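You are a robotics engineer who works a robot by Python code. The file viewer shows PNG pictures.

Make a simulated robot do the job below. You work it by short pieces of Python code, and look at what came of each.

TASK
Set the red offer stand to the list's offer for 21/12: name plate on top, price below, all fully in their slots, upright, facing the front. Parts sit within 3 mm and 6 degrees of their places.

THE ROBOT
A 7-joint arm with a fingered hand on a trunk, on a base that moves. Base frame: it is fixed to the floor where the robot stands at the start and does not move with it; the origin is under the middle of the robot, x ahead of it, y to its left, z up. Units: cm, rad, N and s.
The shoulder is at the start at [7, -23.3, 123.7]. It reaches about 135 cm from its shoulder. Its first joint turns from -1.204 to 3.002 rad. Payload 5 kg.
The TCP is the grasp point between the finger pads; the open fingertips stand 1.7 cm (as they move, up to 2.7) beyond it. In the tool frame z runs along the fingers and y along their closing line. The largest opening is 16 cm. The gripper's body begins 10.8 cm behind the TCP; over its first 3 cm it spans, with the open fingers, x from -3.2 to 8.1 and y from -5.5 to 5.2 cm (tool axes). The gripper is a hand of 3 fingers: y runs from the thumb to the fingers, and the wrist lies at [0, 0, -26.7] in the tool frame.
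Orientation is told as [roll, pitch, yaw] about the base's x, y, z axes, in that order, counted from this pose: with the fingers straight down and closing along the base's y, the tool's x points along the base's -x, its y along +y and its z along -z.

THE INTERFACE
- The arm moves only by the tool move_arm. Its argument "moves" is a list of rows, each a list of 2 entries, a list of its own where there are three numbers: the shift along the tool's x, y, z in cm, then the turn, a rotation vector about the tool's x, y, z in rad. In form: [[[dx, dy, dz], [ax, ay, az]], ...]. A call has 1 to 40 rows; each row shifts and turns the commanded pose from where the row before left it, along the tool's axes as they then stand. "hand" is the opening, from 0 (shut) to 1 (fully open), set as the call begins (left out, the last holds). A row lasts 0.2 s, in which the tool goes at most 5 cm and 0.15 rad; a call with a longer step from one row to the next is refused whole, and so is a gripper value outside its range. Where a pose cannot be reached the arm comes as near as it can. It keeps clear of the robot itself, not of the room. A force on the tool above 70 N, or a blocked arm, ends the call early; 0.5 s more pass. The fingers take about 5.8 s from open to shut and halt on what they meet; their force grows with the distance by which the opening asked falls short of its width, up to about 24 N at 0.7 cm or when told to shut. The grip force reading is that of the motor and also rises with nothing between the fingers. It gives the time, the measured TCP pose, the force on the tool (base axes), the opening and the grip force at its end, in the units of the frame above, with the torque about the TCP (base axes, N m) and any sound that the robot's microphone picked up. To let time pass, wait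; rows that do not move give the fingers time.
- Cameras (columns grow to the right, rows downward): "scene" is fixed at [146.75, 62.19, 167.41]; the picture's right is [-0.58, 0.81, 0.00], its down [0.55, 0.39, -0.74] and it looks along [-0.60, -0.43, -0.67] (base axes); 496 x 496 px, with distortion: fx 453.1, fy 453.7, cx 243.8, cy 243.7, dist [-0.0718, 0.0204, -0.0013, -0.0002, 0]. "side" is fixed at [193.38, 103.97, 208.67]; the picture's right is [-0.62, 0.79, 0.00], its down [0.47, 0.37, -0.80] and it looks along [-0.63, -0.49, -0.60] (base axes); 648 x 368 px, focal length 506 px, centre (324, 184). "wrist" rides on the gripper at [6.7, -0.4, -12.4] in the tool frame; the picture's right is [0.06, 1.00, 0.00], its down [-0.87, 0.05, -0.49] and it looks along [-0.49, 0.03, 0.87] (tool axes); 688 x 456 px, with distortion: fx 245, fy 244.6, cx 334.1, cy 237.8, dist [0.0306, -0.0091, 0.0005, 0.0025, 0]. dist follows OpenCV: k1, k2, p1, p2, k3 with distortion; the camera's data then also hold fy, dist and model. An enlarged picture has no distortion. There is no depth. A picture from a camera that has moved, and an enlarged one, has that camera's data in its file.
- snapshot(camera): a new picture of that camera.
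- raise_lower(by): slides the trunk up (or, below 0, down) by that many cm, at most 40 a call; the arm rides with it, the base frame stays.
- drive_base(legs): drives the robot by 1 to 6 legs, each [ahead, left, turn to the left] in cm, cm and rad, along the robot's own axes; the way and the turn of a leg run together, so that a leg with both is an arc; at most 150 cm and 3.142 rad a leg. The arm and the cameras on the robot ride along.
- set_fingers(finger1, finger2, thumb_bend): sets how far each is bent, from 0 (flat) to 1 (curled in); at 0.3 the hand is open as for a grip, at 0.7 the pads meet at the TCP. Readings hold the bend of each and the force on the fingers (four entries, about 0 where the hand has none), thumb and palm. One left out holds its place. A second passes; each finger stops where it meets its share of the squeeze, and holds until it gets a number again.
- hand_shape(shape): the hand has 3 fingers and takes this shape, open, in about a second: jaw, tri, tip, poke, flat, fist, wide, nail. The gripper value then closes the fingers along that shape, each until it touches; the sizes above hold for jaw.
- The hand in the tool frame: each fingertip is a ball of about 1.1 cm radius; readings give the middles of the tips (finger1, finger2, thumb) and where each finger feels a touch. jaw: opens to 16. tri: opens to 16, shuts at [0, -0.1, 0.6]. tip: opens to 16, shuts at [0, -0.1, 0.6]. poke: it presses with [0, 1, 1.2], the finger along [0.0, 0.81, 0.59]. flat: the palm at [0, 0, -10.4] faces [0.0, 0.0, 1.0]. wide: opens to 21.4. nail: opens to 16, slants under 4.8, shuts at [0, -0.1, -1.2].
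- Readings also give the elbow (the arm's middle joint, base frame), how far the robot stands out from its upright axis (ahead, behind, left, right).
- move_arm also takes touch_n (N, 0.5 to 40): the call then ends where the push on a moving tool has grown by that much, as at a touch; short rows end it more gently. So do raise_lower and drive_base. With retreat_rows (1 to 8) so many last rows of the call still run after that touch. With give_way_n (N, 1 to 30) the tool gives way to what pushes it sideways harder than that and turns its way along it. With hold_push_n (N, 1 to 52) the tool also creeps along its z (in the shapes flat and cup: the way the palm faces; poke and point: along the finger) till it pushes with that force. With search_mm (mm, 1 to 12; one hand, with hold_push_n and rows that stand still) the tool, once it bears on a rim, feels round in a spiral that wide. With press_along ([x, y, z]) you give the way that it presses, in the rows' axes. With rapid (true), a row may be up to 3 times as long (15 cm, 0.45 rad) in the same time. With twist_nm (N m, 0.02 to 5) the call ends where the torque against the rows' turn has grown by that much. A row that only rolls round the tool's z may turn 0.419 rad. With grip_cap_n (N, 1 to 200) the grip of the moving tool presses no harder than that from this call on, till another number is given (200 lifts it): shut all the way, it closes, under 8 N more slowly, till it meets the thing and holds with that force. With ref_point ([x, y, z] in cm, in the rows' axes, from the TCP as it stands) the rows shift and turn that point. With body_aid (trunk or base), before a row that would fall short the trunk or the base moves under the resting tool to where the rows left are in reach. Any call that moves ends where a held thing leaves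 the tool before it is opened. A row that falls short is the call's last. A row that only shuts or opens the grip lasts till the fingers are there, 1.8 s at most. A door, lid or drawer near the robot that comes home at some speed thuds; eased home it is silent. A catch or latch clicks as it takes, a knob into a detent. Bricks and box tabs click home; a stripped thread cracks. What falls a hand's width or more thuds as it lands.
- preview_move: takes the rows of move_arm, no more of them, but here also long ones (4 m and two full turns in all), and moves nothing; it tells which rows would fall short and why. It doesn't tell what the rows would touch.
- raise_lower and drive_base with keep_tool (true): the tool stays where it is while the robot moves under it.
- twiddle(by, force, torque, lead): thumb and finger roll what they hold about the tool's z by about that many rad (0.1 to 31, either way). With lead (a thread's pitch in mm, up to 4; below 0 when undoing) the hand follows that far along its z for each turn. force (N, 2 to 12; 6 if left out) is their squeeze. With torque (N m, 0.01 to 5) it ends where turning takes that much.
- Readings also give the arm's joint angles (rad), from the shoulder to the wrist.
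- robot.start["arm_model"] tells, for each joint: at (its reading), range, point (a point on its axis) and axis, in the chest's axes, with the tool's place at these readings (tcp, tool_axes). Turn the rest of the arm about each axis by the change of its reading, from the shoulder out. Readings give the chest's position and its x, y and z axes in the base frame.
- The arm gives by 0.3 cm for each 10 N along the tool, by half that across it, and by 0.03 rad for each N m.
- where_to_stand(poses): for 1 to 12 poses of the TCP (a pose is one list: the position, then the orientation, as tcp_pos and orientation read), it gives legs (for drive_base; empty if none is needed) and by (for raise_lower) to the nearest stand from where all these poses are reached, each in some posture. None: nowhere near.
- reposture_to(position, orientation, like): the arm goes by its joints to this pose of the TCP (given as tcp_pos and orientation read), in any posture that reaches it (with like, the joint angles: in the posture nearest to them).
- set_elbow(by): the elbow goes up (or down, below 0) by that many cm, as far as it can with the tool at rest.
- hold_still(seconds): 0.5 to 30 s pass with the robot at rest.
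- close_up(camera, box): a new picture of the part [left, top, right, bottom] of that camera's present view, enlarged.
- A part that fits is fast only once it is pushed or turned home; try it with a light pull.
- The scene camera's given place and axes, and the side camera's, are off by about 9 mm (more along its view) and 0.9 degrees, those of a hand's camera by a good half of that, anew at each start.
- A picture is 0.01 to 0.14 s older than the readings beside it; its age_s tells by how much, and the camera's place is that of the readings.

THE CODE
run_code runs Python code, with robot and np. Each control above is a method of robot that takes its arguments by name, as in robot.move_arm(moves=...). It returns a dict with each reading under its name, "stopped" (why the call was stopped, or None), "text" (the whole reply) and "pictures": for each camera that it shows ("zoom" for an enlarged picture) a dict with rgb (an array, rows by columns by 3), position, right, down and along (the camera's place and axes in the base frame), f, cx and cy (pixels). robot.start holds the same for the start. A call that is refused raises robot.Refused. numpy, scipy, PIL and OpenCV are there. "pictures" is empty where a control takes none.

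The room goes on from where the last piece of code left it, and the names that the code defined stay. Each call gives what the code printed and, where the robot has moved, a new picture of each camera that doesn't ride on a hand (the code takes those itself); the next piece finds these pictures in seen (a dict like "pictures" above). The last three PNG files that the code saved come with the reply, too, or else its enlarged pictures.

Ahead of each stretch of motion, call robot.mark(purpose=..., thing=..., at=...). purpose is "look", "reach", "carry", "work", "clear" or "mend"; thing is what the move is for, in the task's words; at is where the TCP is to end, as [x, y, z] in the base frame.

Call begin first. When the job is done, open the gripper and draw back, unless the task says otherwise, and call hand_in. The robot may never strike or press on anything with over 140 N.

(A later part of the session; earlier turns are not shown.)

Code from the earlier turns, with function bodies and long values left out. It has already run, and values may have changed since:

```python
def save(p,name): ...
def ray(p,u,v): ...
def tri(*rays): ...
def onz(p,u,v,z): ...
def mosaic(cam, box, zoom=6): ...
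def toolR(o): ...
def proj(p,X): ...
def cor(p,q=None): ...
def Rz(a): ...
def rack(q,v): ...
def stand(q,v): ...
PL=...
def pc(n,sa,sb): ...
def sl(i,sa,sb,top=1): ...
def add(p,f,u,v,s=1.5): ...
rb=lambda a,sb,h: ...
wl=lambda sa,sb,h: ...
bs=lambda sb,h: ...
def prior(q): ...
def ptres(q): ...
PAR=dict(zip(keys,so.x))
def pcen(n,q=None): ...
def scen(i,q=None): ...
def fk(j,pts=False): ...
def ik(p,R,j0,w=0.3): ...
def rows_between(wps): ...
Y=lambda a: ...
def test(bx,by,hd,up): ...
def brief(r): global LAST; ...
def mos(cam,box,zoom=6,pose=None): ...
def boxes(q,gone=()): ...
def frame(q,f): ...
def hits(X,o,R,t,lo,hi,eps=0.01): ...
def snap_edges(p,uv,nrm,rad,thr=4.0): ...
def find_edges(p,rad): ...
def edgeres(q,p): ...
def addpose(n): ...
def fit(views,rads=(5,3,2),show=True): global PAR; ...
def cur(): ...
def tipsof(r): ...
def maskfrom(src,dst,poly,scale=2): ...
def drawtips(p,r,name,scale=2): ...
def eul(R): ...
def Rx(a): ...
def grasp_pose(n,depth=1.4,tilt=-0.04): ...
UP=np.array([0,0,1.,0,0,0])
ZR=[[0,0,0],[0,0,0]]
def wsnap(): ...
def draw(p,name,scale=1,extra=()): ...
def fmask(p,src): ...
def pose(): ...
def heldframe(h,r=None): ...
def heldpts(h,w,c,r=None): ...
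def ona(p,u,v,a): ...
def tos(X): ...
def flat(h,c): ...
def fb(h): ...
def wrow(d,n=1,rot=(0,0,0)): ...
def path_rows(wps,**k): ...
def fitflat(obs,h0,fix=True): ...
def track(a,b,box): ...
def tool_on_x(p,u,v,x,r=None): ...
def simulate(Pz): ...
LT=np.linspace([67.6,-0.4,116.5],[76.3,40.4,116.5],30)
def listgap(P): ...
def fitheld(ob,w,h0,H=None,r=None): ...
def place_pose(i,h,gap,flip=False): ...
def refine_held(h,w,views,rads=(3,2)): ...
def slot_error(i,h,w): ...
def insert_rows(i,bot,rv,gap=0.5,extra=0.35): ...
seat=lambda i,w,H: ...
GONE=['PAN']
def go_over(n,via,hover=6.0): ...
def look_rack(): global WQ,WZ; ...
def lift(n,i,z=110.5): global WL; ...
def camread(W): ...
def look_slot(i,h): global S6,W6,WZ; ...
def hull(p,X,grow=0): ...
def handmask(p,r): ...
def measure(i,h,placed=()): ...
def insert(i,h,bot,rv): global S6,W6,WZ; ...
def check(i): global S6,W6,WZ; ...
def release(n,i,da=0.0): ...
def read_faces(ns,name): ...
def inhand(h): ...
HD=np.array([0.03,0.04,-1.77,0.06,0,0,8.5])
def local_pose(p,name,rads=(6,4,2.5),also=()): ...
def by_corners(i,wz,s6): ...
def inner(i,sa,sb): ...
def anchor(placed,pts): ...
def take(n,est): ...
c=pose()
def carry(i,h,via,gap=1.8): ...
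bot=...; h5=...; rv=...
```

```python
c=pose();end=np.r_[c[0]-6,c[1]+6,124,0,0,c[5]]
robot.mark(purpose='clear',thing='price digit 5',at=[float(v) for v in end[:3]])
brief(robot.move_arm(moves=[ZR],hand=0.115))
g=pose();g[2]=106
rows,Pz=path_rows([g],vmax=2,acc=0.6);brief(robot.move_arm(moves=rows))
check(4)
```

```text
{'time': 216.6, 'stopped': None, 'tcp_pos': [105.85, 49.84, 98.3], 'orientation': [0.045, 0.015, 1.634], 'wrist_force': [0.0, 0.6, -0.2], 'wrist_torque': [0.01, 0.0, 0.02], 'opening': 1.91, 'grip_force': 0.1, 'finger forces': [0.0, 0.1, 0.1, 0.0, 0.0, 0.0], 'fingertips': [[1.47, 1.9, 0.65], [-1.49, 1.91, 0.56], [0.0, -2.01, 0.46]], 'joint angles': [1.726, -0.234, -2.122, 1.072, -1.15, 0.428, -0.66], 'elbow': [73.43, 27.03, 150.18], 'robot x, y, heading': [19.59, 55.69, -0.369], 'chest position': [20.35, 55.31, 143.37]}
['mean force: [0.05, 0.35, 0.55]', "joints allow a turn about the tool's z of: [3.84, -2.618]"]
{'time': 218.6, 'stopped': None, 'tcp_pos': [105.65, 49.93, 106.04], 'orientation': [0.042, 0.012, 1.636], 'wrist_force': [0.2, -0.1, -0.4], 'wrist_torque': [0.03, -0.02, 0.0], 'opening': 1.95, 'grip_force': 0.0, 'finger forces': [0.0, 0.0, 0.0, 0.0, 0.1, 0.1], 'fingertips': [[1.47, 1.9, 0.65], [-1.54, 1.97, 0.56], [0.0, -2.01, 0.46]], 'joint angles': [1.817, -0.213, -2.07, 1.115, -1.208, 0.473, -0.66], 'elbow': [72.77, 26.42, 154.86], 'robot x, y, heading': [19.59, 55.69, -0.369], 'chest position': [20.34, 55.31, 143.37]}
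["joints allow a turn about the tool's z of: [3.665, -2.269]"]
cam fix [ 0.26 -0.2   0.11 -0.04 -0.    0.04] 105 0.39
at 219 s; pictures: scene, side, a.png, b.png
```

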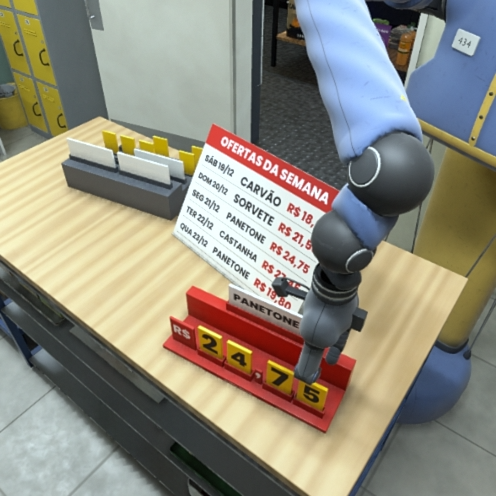

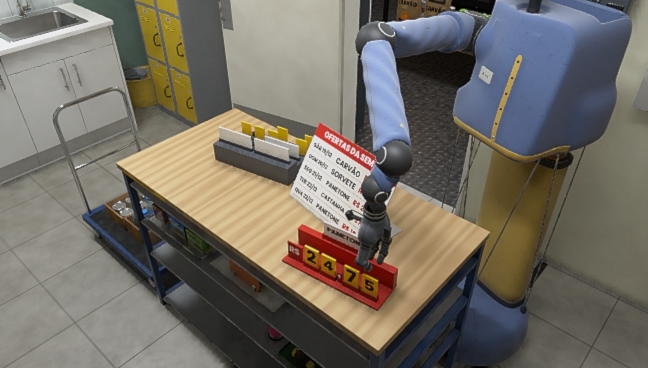

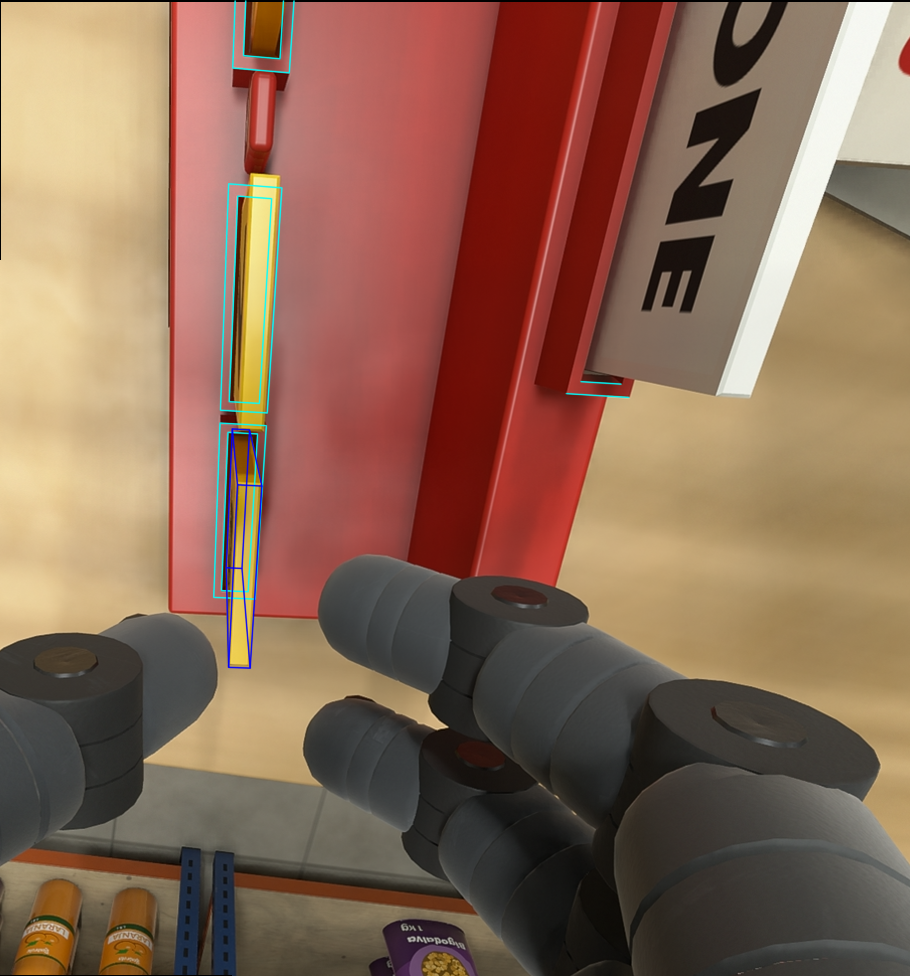

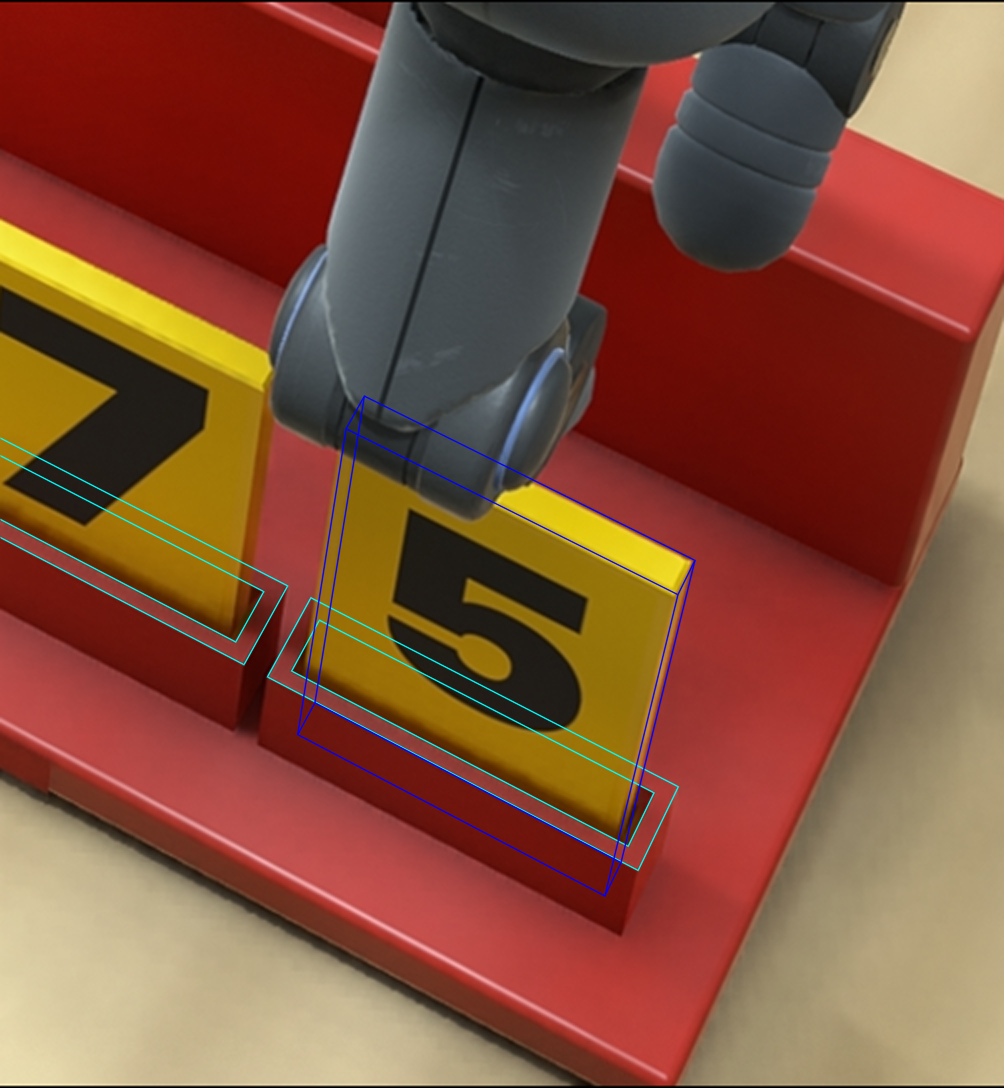

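```python
c=pose();end=np.r_[97,52,124,0,0,c[5]]
robot.mark(purpose='clear',thing='offer stand',at=[float(v) for v in end[:3]])
rows,Pz=path_rows([np.r_[c[0]-0.5,c[1]+0.3,112,c[3:]],end],vmax=2.5,acc=0.7)
pv=robot.preview_move(moves=rows)['text'];print(pv)
if pv.startswith('every'): brief(robot.move_arm(moves=rows,hand=0.6))
F=mos('scene',[158,270,362,438],6);F['use']=''
save(F,'a.png');draw(F,'b.png',1,seat(0,16,6.8)+sum([seat(i,5,8.5) for i in range(1,5)],[]))
F2=mos('scene',[55,110,215,228],6);F2['use']='r';F2['gone']=tuple(GONE);draw(F2,'c.png')
```

```text
every row is in reach
fingertips at the last pose, as now bent (base frame): [[95.4, 50.3, 123.3], [95.1, 53.3, 123.3], [99.3, 52.0, 123.5]]
{'time': 222.0, 'stopped': None, 'tcp_pos': [97.19, 51.99, 123.63], 'orientation': [0.002, 0.0, 1.635], 'wrist_force': [0.2, -0.7, -0.7], 'wrist_torque': [0.01, -0.01, 0.04], 'opening': 9.5, 'grip_force': 0.0, 'finger forces': [0.1, 0.0, 0.0, 0.1, 0.0, 0.0], 'fingertips': [[1.5, 5.73, 0.63], [-1.5, 5.81, 0.56], [-0.03, -6.0, 0.45]], 'joint angles': [2.068, -0.087, -1.923, 1.452, -1.239, 0.534, -0.463], 'elbow': [67.3, 21.28, 169.02], 'robot x, y, heading': [19.59, 55.69, -0.369], 'chest position': [20.38, 55.25, 143.44]}
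["joints allow a turn about the tool's z of: [3.491, -2.793]"]
at 222 s; pictures: scene, side, a.png, b.png, c.png
```

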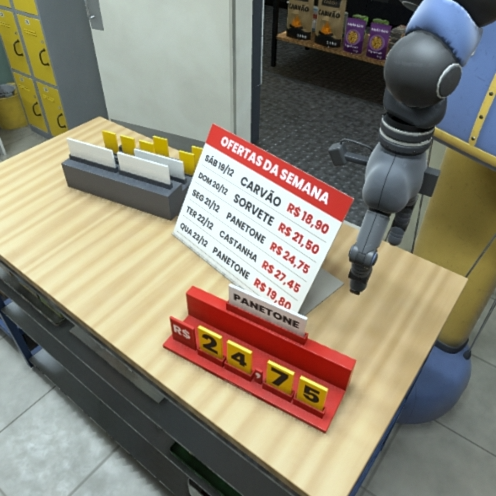

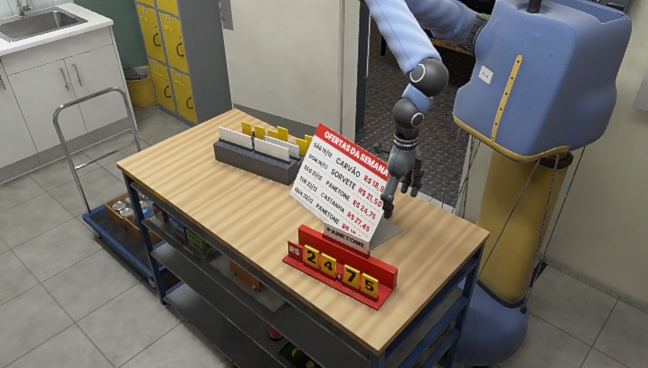

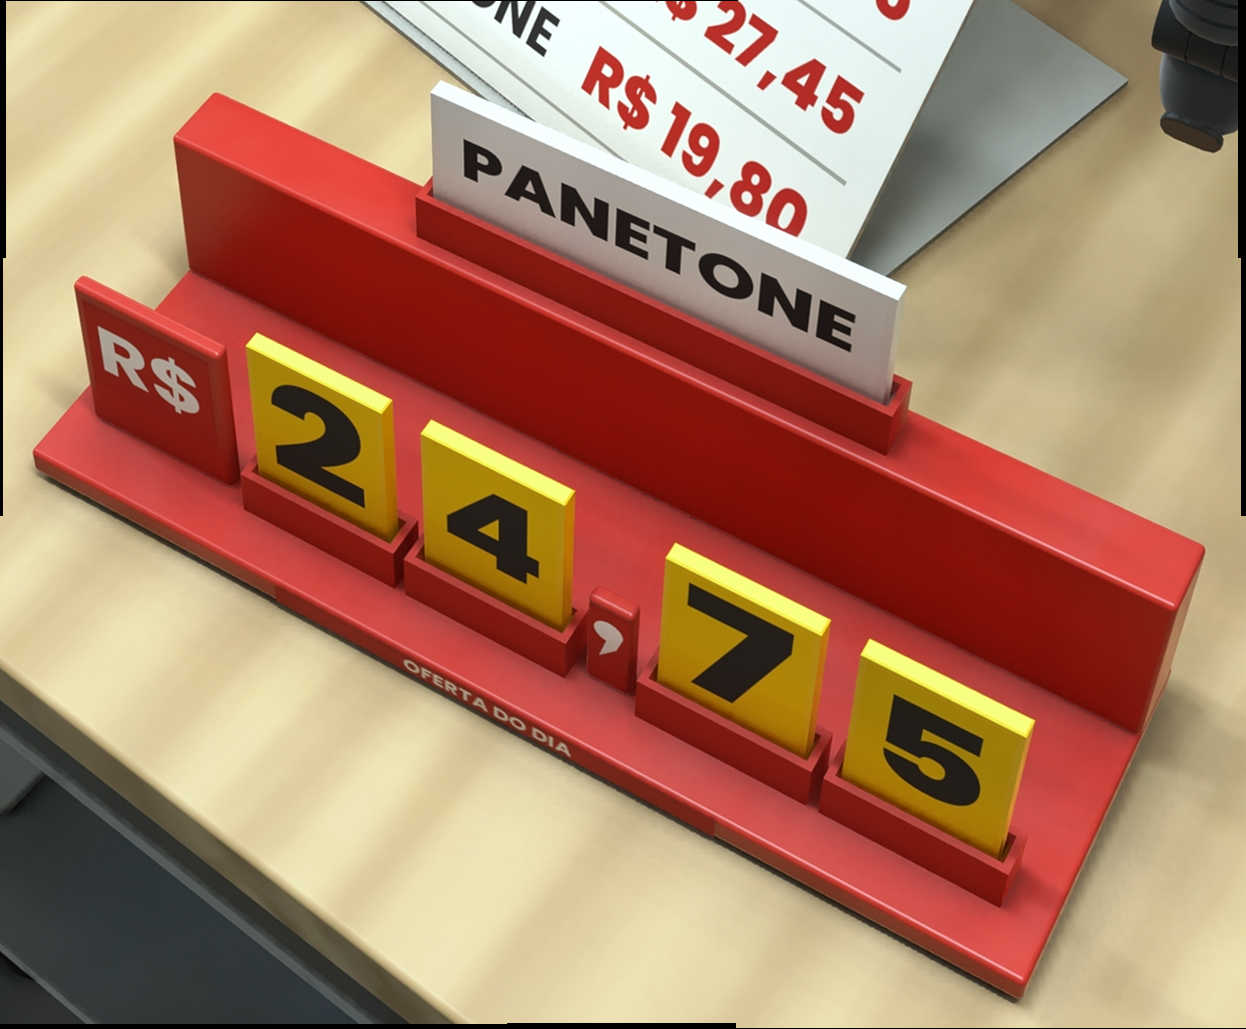

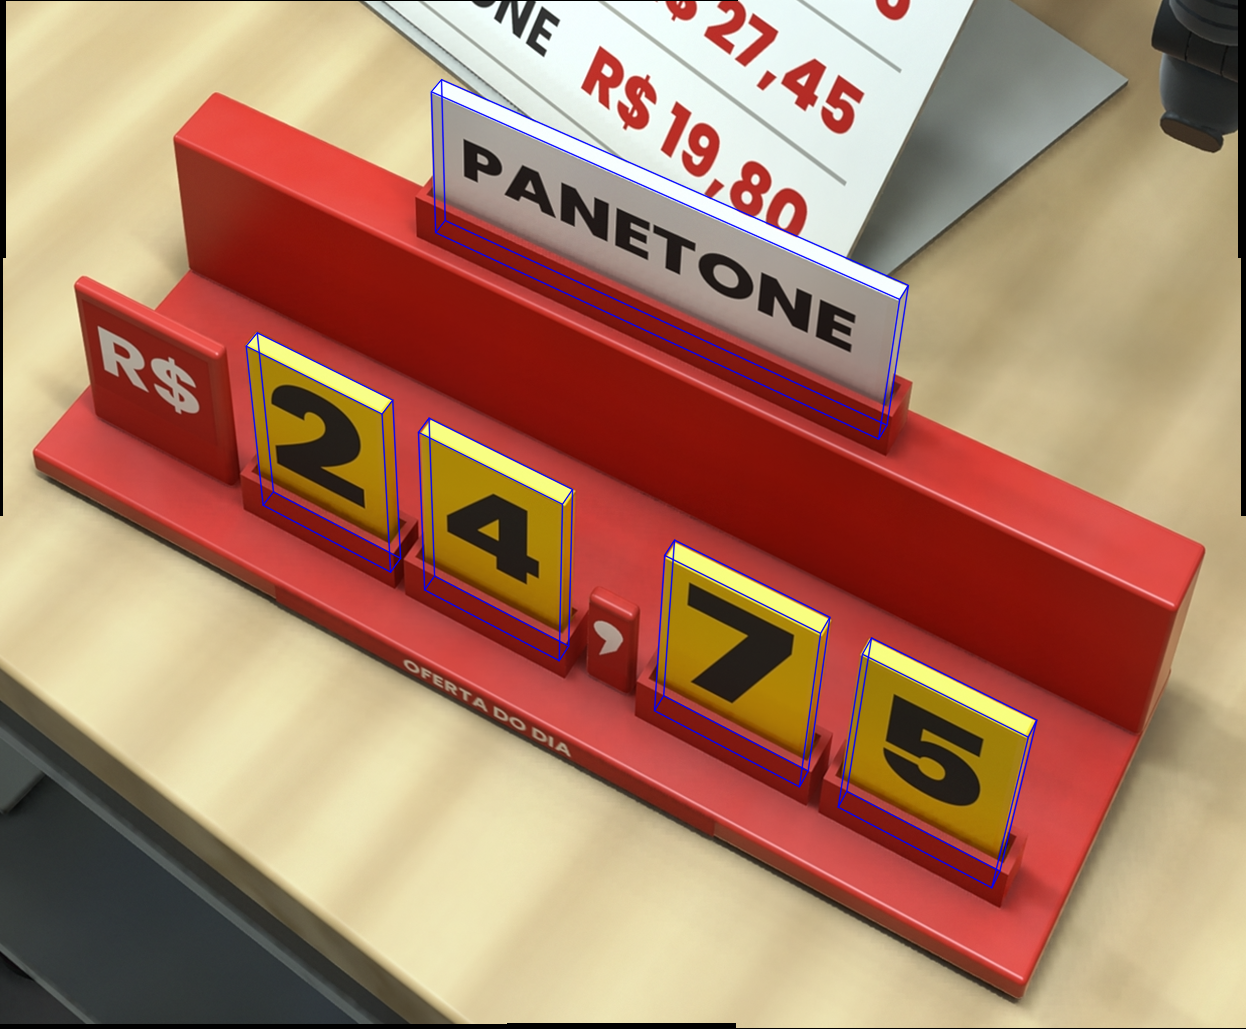

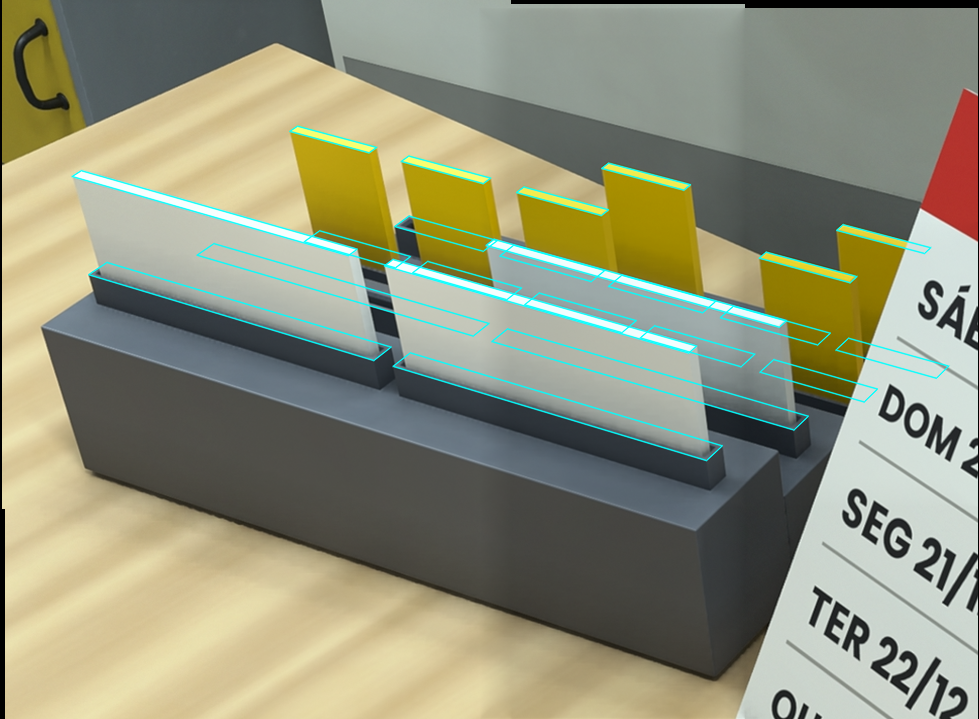

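Request:
hand_in()

```text
Handed in.
```

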